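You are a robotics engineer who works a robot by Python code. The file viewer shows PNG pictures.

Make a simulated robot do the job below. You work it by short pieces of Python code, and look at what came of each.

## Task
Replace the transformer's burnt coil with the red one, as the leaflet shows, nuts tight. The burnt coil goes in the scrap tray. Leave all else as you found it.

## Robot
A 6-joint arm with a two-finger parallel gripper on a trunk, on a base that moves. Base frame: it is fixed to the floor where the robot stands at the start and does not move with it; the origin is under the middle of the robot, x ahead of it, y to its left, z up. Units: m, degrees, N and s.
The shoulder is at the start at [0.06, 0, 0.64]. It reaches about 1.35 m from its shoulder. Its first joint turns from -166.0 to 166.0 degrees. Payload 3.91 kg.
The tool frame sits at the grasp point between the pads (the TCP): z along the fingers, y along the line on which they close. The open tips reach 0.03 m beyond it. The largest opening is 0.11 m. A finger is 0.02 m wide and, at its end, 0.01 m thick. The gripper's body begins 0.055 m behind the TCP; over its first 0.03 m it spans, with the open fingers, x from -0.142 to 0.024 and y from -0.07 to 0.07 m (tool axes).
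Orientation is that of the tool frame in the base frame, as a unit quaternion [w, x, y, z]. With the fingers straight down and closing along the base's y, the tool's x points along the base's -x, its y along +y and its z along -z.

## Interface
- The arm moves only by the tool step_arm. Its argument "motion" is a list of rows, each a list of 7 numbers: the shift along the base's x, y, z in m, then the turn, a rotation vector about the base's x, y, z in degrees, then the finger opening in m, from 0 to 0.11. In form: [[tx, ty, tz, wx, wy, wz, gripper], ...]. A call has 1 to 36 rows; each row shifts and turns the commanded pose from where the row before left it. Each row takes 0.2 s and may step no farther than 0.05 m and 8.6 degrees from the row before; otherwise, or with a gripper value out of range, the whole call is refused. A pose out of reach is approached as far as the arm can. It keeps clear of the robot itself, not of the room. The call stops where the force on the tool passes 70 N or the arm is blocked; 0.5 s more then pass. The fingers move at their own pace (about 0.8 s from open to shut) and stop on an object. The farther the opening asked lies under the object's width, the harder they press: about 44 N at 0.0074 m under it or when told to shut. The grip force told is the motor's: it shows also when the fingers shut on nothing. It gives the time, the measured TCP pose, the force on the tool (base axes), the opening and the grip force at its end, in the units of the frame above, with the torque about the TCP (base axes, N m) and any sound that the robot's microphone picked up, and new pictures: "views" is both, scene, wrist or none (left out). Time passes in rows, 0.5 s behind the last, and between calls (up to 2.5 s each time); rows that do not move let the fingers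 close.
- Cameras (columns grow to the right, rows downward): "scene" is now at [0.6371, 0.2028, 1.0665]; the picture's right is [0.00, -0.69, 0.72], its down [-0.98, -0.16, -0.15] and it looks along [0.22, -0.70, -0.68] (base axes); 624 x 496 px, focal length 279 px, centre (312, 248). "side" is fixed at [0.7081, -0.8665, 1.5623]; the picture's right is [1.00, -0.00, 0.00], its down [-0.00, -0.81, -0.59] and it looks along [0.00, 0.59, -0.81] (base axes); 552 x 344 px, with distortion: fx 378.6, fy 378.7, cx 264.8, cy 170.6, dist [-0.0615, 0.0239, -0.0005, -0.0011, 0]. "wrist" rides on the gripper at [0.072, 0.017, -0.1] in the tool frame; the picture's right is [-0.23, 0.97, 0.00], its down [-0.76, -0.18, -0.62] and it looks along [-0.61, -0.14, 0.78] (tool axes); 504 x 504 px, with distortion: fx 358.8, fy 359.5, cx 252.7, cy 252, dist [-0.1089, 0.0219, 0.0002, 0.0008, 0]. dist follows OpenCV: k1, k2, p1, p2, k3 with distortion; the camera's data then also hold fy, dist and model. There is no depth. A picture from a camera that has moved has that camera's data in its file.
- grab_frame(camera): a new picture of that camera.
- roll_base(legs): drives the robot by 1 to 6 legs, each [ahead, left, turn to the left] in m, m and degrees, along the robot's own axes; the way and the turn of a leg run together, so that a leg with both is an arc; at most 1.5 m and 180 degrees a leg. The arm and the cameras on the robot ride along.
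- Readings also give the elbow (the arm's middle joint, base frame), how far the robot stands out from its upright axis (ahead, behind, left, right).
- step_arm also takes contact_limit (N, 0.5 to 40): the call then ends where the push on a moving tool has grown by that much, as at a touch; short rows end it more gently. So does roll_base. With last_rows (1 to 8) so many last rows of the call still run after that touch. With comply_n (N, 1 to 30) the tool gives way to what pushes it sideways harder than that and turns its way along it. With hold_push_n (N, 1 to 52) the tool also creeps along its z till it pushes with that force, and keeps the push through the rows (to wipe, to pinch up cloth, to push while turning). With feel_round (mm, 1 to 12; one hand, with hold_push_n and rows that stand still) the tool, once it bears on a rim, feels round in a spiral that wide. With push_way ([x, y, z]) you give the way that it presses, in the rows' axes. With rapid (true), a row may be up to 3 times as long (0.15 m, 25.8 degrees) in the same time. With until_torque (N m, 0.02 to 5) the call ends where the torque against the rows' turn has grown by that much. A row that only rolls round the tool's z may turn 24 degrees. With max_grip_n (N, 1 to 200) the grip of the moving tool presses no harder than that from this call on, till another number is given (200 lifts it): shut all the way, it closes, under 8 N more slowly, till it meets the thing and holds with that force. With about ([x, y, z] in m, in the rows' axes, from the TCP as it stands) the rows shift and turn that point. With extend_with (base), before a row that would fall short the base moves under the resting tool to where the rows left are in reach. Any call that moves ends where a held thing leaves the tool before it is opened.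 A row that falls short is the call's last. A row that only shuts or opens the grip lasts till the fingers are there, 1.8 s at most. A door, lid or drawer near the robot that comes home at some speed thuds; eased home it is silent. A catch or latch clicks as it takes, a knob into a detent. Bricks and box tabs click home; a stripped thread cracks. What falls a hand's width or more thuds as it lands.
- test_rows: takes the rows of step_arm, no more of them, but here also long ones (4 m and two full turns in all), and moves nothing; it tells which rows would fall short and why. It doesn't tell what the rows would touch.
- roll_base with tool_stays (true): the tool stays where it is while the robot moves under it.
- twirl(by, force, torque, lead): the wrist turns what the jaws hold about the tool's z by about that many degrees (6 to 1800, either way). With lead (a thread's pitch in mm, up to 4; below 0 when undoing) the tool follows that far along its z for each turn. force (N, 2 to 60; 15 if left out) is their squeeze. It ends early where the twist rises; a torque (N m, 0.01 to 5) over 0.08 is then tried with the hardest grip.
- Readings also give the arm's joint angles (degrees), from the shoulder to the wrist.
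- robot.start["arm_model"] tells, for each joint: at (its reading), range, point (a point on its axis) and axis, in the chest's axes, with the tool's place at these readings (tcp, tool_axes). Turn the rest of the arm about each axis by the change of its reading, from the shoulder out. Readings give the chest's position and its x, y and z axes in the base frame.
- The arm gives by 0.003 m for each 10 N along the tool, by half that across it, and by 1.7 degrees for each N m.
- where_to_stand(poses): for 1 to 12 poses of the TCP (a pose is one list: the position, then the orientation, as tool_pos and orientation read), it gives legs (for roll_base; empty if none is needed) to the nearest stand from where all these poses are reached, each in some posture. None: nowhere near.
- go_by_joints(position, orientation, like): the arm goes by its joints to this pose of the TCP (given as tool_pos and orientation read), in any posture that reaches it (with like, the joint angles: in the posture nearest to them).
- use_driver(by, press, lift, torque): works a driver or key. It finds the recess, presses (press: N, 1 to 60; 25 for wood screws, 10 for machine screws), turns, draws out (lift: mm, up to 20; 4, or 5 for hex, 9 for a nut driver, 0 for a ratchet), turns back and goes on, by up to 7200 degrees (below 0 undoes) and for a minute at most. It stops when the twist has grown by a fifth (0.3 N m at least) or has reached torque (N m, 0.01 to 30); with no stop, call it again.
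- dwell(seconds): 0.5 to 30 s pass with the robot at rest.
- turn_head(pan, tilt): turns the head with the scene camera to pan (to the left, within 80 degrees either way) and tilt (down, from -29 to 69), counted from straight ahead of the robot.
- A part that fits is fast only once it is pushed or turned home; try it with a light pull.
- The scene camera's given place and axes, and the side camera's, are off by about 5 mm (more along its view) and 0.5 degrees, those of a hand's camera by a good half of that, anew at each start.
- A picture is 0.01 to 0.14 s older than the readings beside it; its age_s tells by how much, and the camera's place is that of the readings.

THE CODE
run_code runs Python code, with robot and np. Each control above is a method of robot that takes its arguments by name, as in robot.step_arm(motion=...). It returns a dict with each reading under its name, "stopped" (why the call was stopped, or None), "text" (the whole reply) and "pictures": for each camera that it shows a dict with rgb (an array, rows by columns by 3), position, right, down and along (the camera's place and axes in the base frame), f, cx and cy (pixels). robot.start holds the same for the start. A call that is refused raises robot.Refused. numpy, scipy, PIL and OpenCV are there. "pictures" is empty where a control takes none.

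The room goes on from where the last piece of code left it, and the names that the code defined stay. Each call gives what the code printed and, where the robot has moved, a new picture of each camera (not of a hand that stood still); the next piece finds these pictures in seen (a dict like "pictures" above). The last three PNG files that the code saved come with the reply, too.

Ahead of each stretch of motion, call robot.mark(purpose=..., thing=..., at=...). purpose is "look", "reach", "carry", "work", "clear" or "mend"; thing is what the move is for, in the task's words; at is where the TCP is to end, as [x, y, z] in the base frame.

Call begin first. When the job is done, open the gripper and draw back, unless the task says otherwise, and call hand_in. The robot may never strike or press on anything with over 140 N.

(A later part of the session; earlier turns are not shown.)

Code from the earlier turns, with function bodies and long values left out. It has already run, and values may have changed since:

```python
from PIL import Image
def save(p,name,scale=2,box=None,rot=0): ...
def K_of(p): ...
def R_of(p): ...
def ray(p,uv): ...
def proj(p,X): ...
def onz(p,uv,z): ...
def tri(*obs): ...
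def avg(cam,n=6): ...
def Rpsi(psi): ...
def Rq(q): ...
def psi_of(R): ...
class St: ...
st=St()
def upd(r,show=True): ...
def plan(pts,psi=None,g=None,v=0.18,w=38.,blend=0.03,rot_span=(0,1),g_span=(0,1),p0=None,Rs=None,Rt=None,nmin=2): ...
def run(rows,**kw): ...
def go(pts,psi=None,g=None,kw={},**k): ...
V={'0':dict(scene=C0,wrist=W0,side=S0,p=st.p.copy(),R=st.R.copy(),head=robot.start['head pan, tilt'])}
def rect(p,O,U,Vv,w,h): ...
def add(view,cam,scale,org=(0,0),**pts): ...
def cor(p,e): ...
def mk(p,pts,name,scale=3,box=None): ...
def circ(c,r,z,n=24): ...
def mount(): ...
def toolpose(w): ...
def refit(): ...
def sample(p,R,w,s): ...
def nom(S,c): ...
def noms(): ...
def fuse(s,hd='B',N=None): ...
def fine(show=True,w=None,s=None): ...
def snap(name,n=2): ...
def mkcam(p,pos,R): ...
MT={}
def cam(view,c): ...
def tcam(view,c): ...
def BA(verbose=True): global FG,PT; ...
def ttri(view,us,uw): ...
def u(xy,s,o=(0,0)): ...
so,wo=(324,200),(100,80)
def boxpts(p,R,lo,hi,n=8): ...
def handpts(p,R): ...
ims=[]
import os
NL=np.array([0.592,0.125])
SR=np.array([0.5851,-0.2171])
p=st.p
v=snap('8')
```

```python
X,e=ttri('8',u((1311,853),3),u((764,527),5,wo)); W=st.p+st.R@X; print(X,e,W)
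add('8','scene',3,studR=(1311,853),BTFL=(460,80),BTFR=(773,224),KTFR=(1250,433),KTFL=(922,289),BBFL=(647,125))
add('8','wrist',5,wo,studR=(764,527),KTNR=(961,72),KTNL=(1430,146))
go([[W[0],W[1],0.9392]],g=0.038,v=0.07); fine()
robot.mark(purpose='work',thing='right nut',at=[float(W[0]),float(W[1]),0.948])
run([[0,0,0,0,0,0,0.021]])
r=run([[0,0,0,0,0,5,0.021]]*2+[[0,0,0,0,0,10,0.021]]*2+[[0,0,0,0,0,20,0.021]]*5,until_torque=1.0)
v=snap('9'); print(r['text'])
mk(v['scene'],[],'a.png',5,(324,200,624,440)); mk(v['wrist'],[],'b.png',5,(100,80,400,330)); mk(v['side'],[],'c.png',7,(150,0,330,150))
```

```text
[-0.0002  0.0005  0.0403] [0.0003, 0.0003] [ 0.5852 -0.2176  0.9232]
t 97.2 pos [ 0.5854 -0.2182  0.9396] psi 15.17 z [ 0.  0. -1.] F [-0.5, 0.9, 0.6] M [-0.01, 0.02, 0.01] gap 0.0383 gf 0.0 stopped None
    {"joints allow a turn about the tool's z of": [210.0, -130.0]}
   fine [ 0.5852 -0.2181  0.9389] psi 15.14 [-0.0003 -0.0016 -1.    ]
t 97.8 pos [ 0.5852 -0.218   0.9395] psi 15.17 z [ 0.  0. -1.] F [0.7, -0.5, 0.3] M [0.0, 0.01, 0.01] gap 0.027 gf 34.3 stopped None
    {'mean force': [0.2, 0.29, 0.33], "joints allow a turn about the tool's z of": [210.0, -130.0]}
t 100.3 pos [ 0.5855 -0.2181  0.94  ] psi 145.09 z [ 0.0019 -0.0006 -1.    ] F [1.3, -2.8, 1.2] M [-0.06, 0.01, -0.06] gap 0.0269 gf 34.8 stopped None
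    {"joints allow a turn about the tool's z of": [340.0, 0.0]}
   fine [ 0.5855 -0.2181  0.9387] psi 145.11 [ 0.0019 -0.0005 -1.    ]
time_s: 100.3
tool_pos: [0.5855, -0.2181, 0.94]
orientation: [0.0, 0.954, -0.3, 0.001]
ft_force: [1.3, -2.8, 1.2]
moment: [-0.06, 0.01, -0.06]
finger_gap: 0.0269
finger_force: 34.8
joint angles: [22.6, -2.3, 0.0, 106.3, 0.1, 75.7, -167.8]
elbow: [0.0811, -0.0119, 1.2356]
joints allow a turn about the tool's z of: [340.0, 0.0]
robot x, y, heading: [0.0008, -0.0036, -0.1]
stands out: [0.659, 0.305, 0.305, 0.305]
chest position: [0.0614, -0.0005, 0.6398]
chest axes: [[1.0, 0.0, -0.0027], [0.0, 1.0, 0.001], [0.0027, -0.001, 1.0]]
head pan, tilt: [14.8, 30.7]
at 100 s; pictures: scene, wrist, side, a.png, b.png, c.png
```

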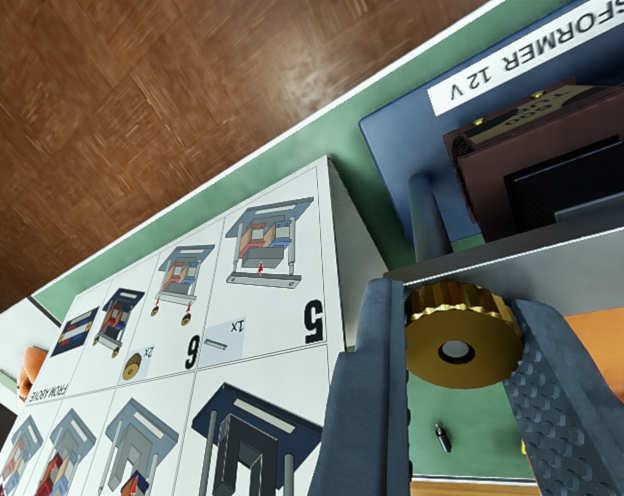

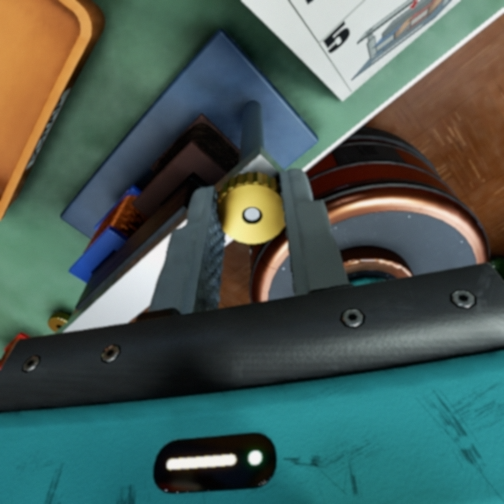

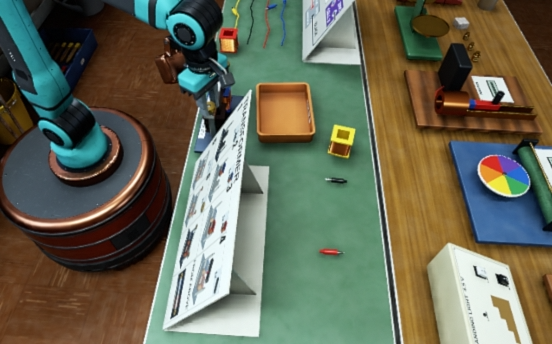

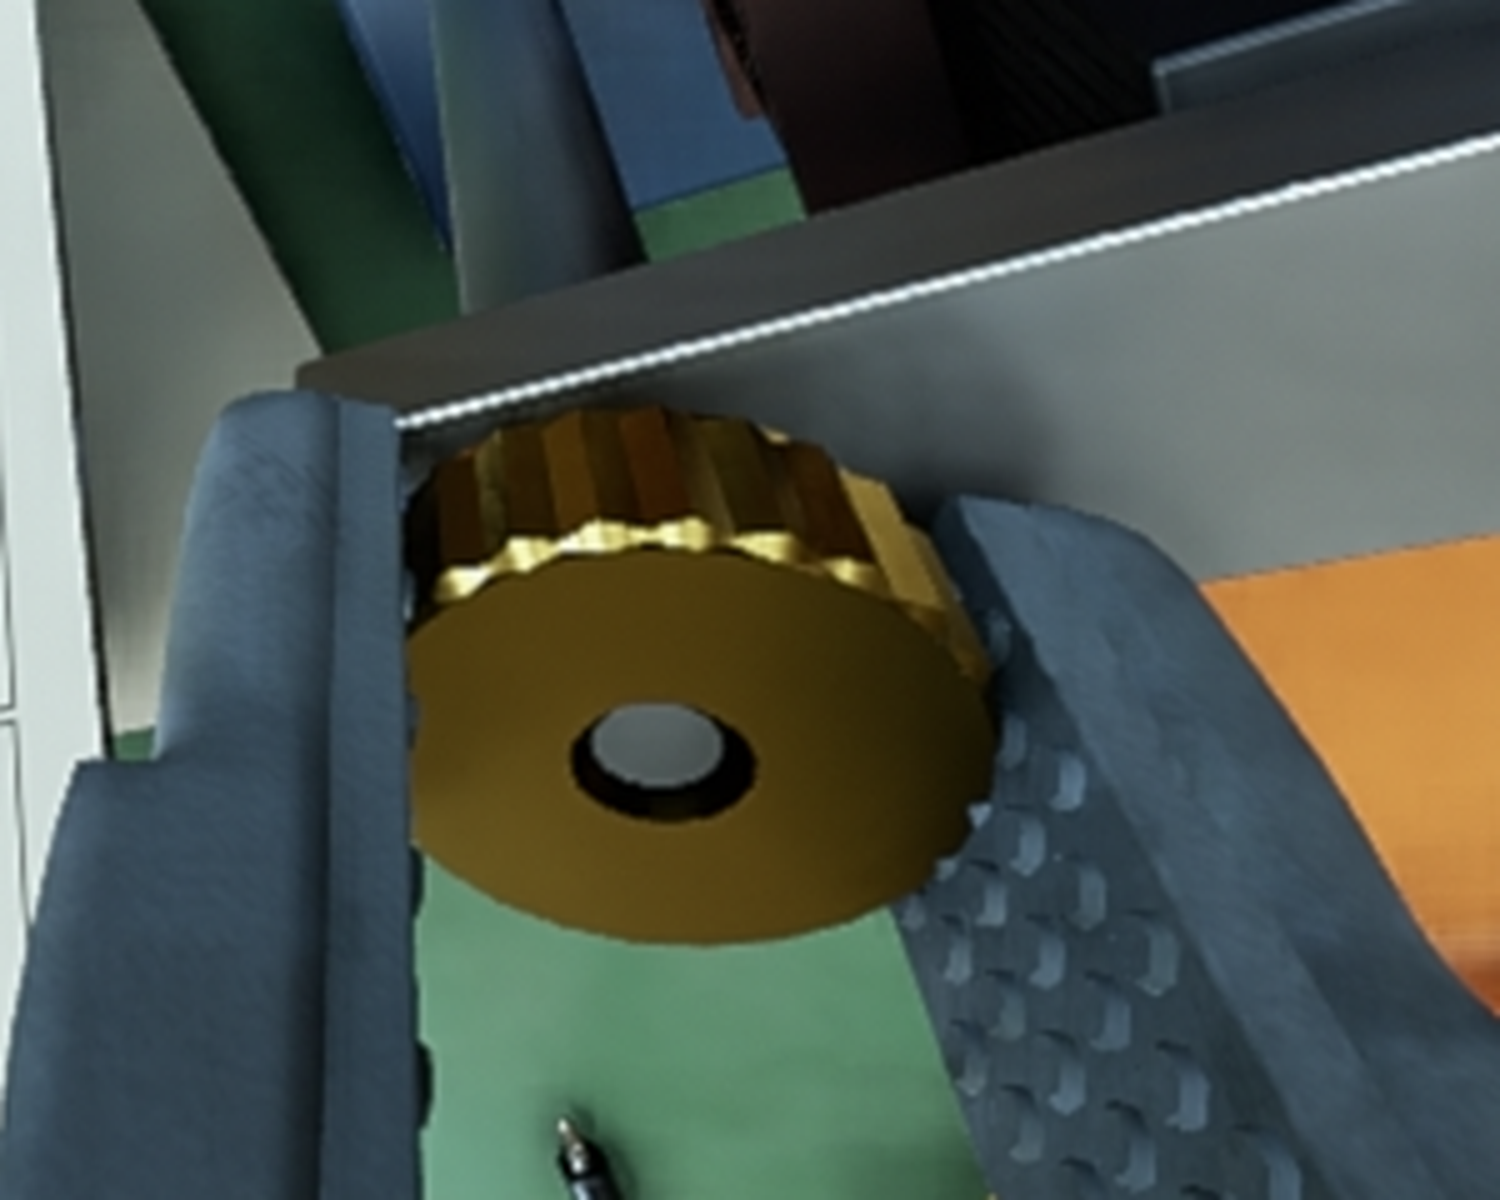

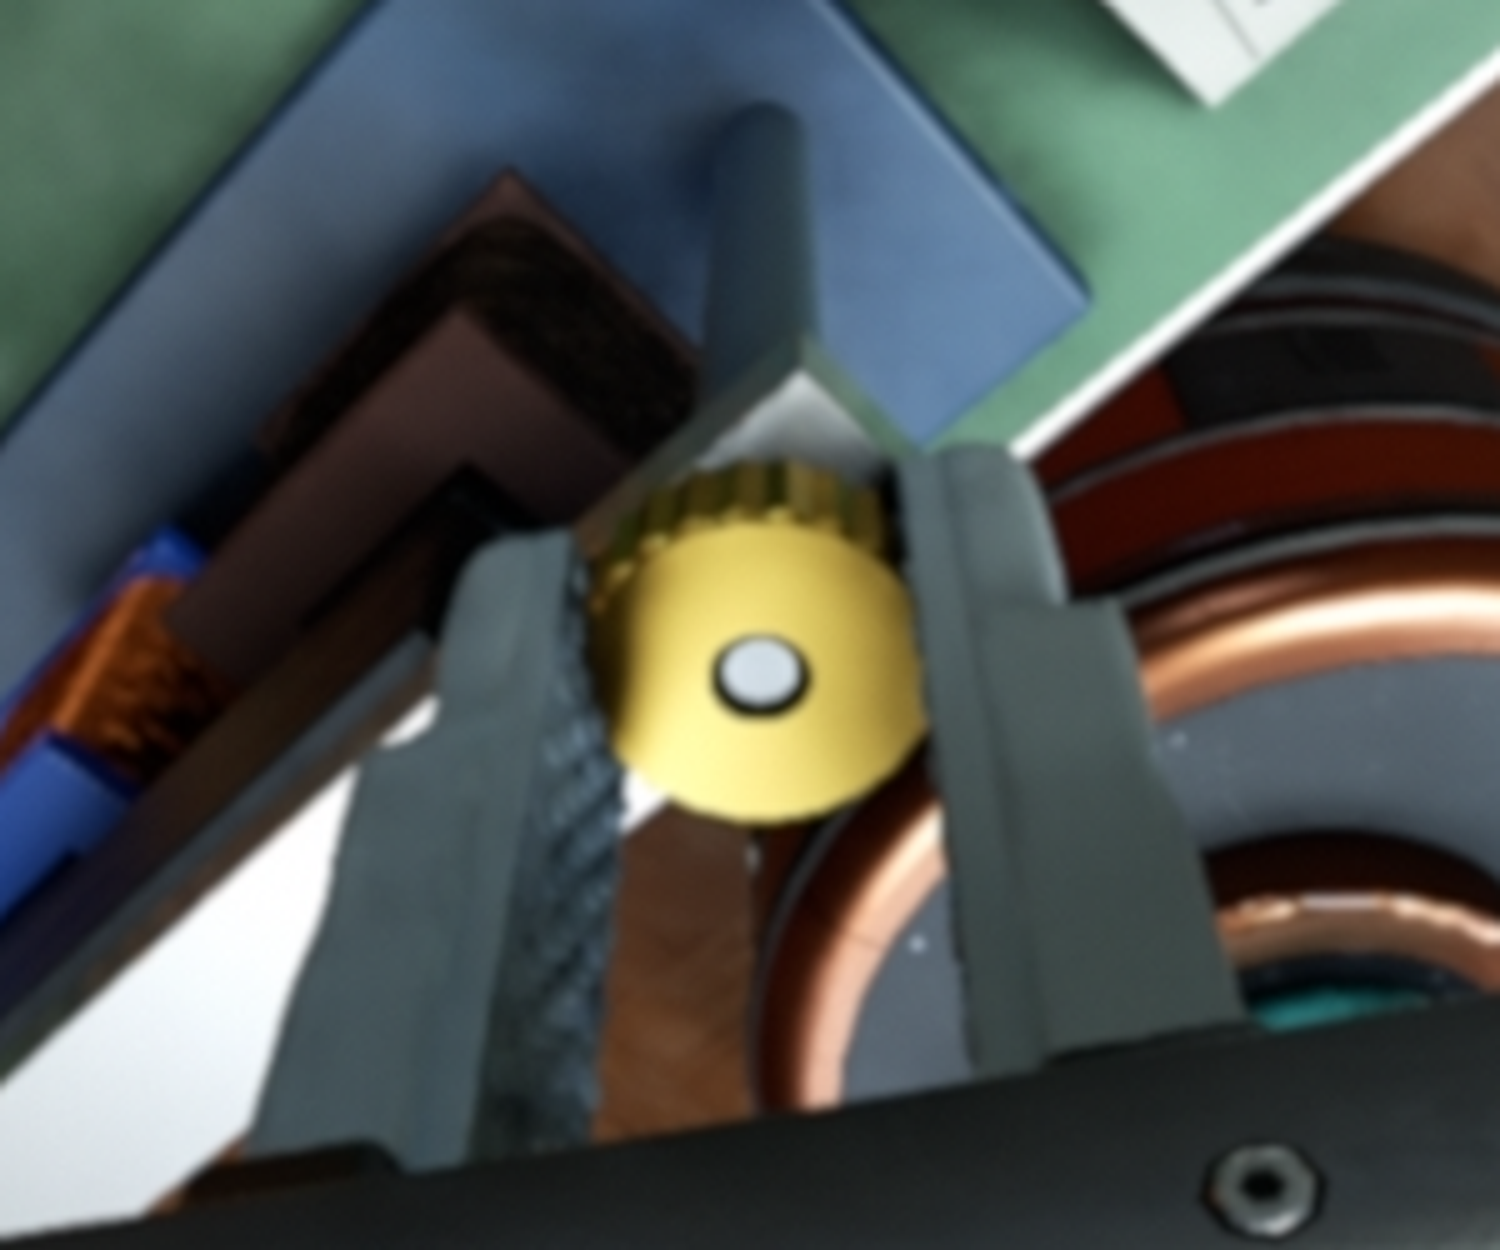

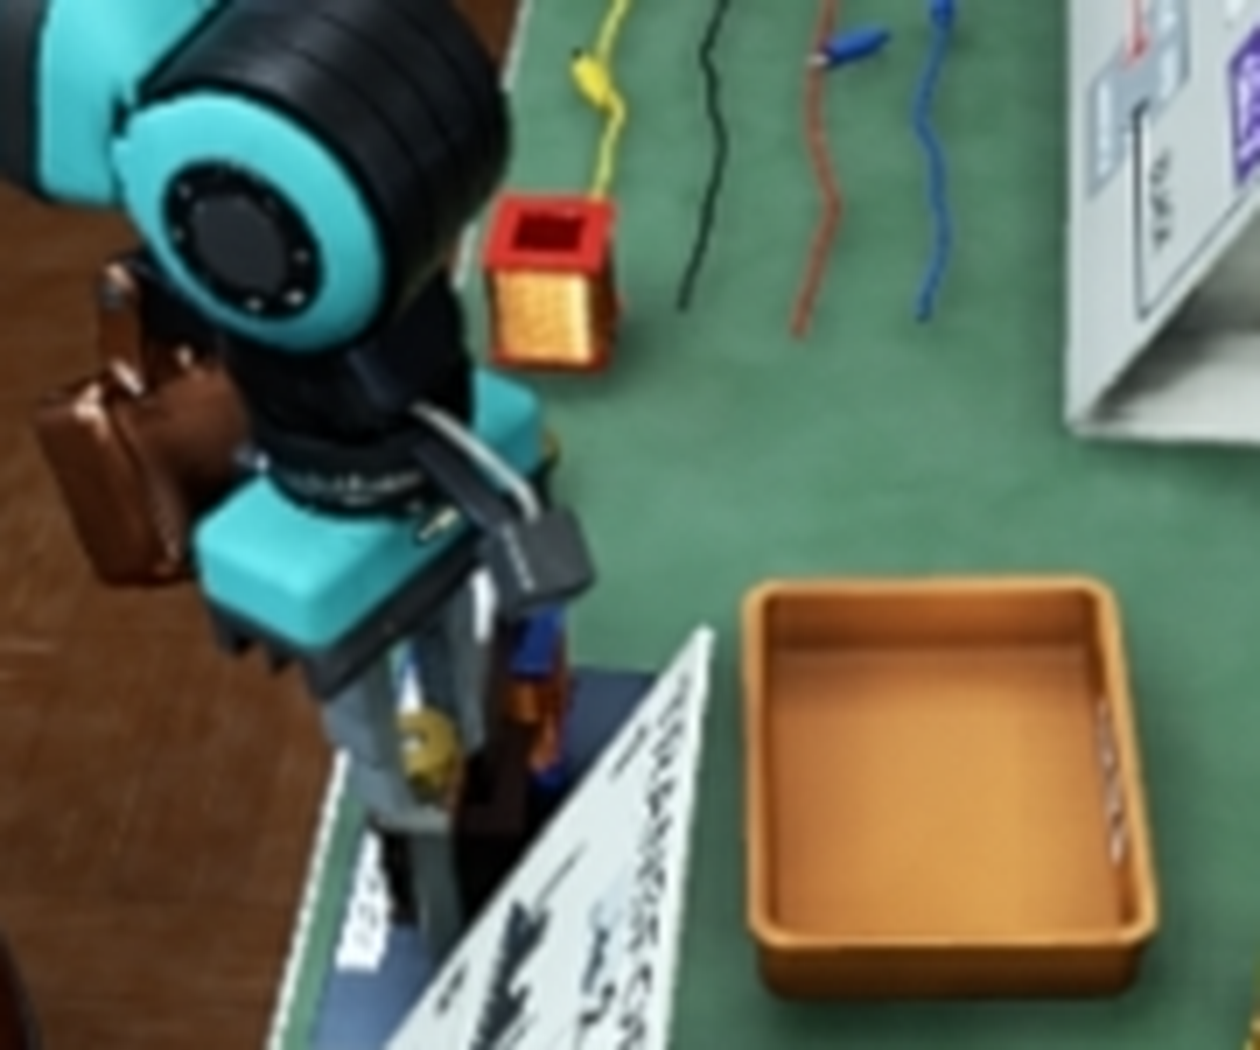

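```python
PROF=np.array([8,22,24,24,24,20,8.])
def stroke(sign,dz,grip=0.024,opn=0.037,dxy=(0,0),show=True,**kw):
    # open, wind back, shut, turn by sign*130 about the base's z
    rows=[[0,0,0,0,0,0,opn]]+[[dxy[0]*(i==0),dxy[1]*(i==0),dz*(i==0),0,0,-sign*a,opn] for i,a in enumerate(PROF)]
    r=robot.step_arm(motion=rows); st.g=opn
    if r['stopped']: return upd(r)
    r=robot.step_arm(motion=[[0,0,0,0,0,0,grip]]+[[0,0,0,0,0,sign*a,grip] for a in PROF],**kw); st.g=grip
    upd(r,False); print('t',r['time_s'],st.p,'psi %.1f'%psi_of(st.R),r['ft_force'],r['moment'],r['finger_gap'],r['finger_force'],r['stopped'],r.get('sound'))
    return r
for i in range(11):
    r=stroke(1,0.00045+0.0009*(i==0),dxy=(0,0))
    if r['stopped'] or np.linalg.norm(r['ft_force'])>10: break
else:
    r=run([[0,0,0.002,0,0,0,st.g]]*3,contact_limit=4)
v=snap('10')
mk(v['scene'],[],'a.png',5,(324,200,624,440))
```

```text
t 105.5 [ 0.5848 -0.2171  0.9404] psi 145.3 [-5.0, 2.0, 1.7] [0.0, 0.05, -0.02] 0.0275 17.4 None None
t 111.2 [ 0.5849 -0.2173  0.9409] psi 145.1 [-1.8, -1.0, 1.0] [0.01, -0.04, -0.02] 0.0272 17.6 None None
t 116.3 [ 0.5852 -0.2183  0.9416] psi 145.1 [-1.3, 0.9, 1.4] [-0.02, -0.01, 0.0] 0.0272 17.2 None None
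t 121.2 [ 0.5841 -0.2183  0.9415] psi 145.1 [-4.1, -1.9, 1.1] [-0.04, 0.0, -0.06] 0.0272 17.0 None None
t 127.0 [ 0.5836 -0.2181  0.9416] psi 145.1 [-1.9, -0.2, 1.6] [-0.08, -0.06, -0.01] 0.0272 17.2 None None
t 132.0 [ 0.5847 -0.2175  0.9432] psi 145.0 [-0.2, -0.1, 0.5] [-0.03, 0.01, -0.05] 0.0274 17.2 None None
t 136.9 [ 0.5844 -0.2177  0.9437] psi 145.0 [-2.3, -0.1, 1.0] [-0.05, -0.04, -0.03] 0.0274 16.8 None None
t 141.8 [ 0.5846 -0.2188  0.9444] psi 145.0 [-2.4, 0.1, 0.6] [-0.06, -0.04, -0.03] 0.0273 16.9 None None
t 146.8 [ 0.585  -0.219   0.9444] psi 145.3 [-2.4, -0.2, 0.8] [-0.06, 0.0, -0.03] 0.0274 16.9 None None
t 151.6 [ 0.5856 -0.2171  0.945 ] psi 145.1 [-2.1, 0.4, 1.5] [0.03, 0.0, 0.01] 0.0272 17.4 None None
t 156.7 [ 0.5855 -0.2193  0.9456] psi 145.2 [-0.2, -0.1, 0.6] [-0.05, 0.03, 0.01] 0.0273 16.8 None None
t 157.8 pos [ 0.585  -0.2175  0.9483] psi 145.20 z [-0.0007  0.0044 -1.    ] F [-1.2, -2.8, -1.6] M [-0.04, 0.06, 0.02] gap 0.0273 gf 17.9 stopped None
    {"joints allow a turn about the tool's z of": [340.0, 0.0]}
   fine [ 0.5846 -0.2175  0.9493] psi 145.15 [-0.0009  0.0041 -1.    ]
at 158 s; pictures: scene, wrist, side, a.png
```

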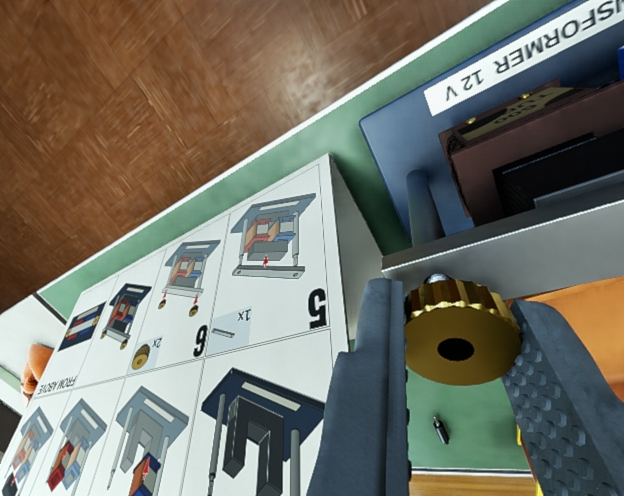

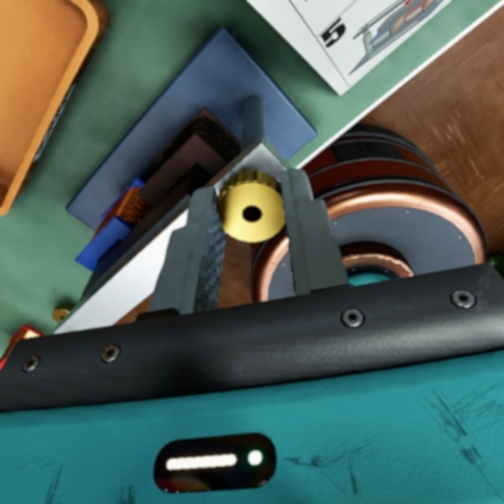

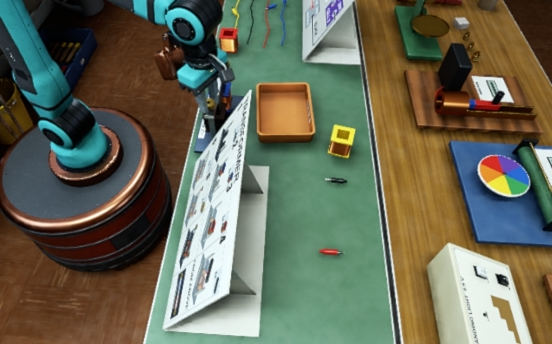

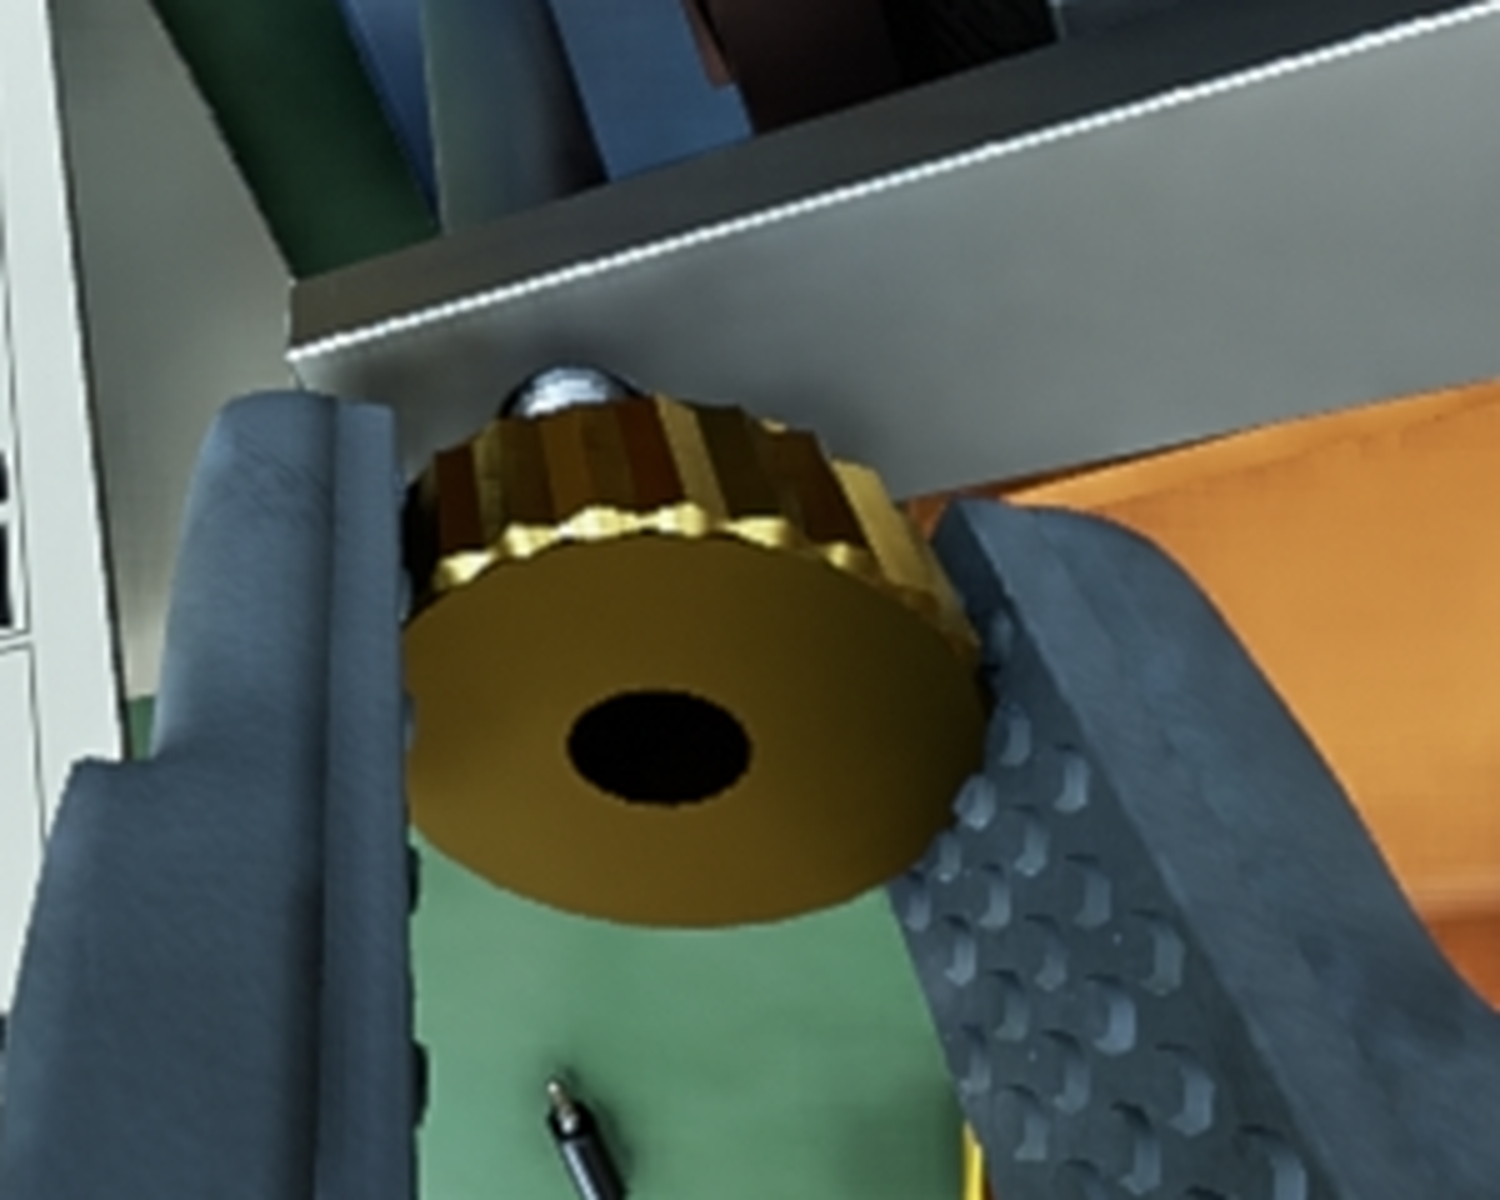

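```python
NR=np.array([0.591,0.07])
robot.mark(purpose='carry',thing='right nut',at=[*NR,0.794])
r=run([[0,0,0.004,0,0,0,st.g]]*2,contact_limit=6)
if not r['stopped']:
    p=st.p
    go([[p[0],p[1],0.988],[NR[0],NR[1],0.988],[NR[0],NR[1],0.801]],blend=[0.022,0.06],v=0.2); fine()
    r=run([[0,0,-0.002,0,0,0,st.g]]*6,contact_limit=2.5); v=snap('11')
```

```text
t 158.7 pos [ 0.5852 -0.2168  0.9593] psi 145.20 z [-0.0001  0.0063 -1.    ] F [0.3, 0.2, 0.0] M [0.0, -0.02, 0.0] gap 0.0273 gf 17.4 stopped None
    {"joints allow a turn about the tool's z of": [340.0, 0.0]}
t 162.7 pos [0.5904 0.0708 0.8069] psi 145.09 z [-0.0007  0.0044 -1.    ] F [-0.3, 0.2, 2.6] M [-0.02, 0.09, 0.0] gap 0.0234 gf 0.3 stopped stopped in row 15: the held thing left the tool; the commanded pose is now the measured one
    {"joints allow a turn about the tool's z of": [310.0, -30.0], 'stopped in row 15': 'the held thing left the tool; the commanded pose is now the measured one'}
   fine [0.5908 0.07   0.8071] psi 145.03 [-0.0015  0.0046 -1.    ]
t 163.6 pos [0.5908 0.0693 0.8068] psi 145.09 z [ 0.0018  0.0057 -1.    ] F [1.2, 0.3, 1.7] M [0.01, -0.04, 0.01] gap 0.0231 gf 0.2 stopped stopped in row 2: the force on the tool changed by as much as was asked; the commanded pose now lies on the row's line, as far along as the tool got
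    {"joints allow a turn about the tool's z of": [310.0, -30.0], 'stopped in row 2': "the force on the tool changed by as much as was asked; the commanded pose now lies on the row's line, as far along as the tool got"}
   fine [0.5906 0.0695 0.8066] psi 145.11 [ 0.0016  0.0052 -1.    ]
at 164 s; pictures: scene, wrist, side
```

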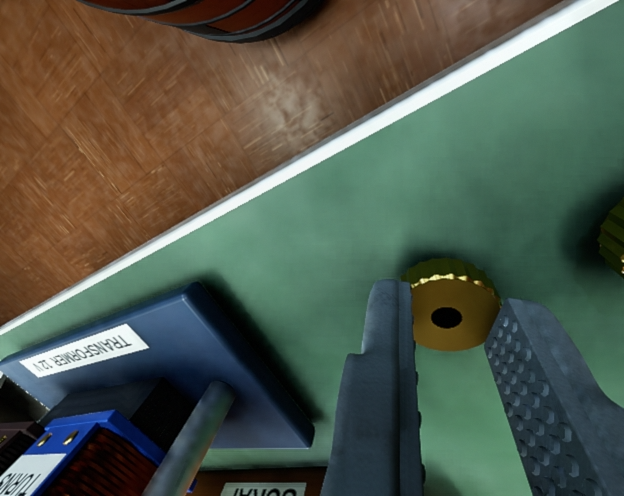

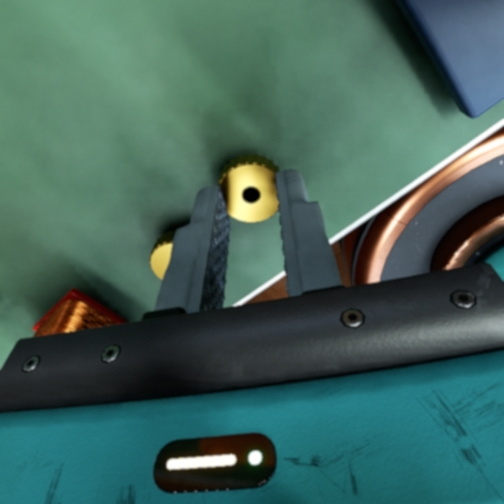

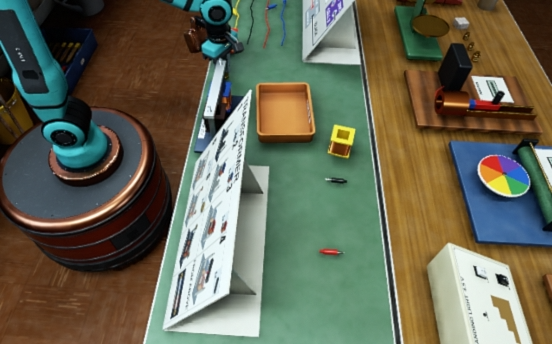

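```python
v=V['11']; print(st.r['text'])
mk(cam('11','scene'),[PT[k] for k in ('PNL','PFL','LabNL','LabFL','LabNR','PNR')],'a.png',3)
mk(cam('11','wrist'),[PT[k] for k in ('PNL','PFL')],'b.png',3)
ims=[]
for k in ('0','7','11'):
    im=Image.fromarray(V[k]['side']['rgb'].astype(np.uint8)).crop((180,0,260,165)).resize((560,1155),Image.LANCZOS); ims.append(np.array(im))
Image.fromarray(np.hstack(ims)).save('c.png')
```

```text
time_s: 163.6
tool_pos: [0.5908, 0.0693, 0.8068]
orientation: [-0.003, 0.954, -0.3, 0.0]
ft_force: [1.2, 0.3, 1.7]
moment: [0.01, -0.04, 0.01]
finger_gap: 0.0231
finger_force: 0.2
joint angles: [-7.4, -1.7, 0.0, 120.1, 0.3, 61.3, -137.9]
elbow: [0.0903, 0.0052, 1.2338]
joints allow a turn about the tool's z of: [310.0, -30.0]
robot x, y, heading: [0.0008, -0.0036, -0.1]
stands out: [0.665, 0.305, 0.305, 0.305]
chest position: [0.0613, 0.0002, 0.6398]
chest axes: [[1.0, 0.0, -0.0027], [0.0, 1.0, -0.0002], [0.0027, 0.0002, 1.0]]
head pan, tilt: [14.8, 30.7]
stopped in row 2: the force on the tool changed by as much as was asked; the commanded pose now lies on the row's line, as far along as the tool got
at 164 s; pictures: a.png, b.png, c.png
```

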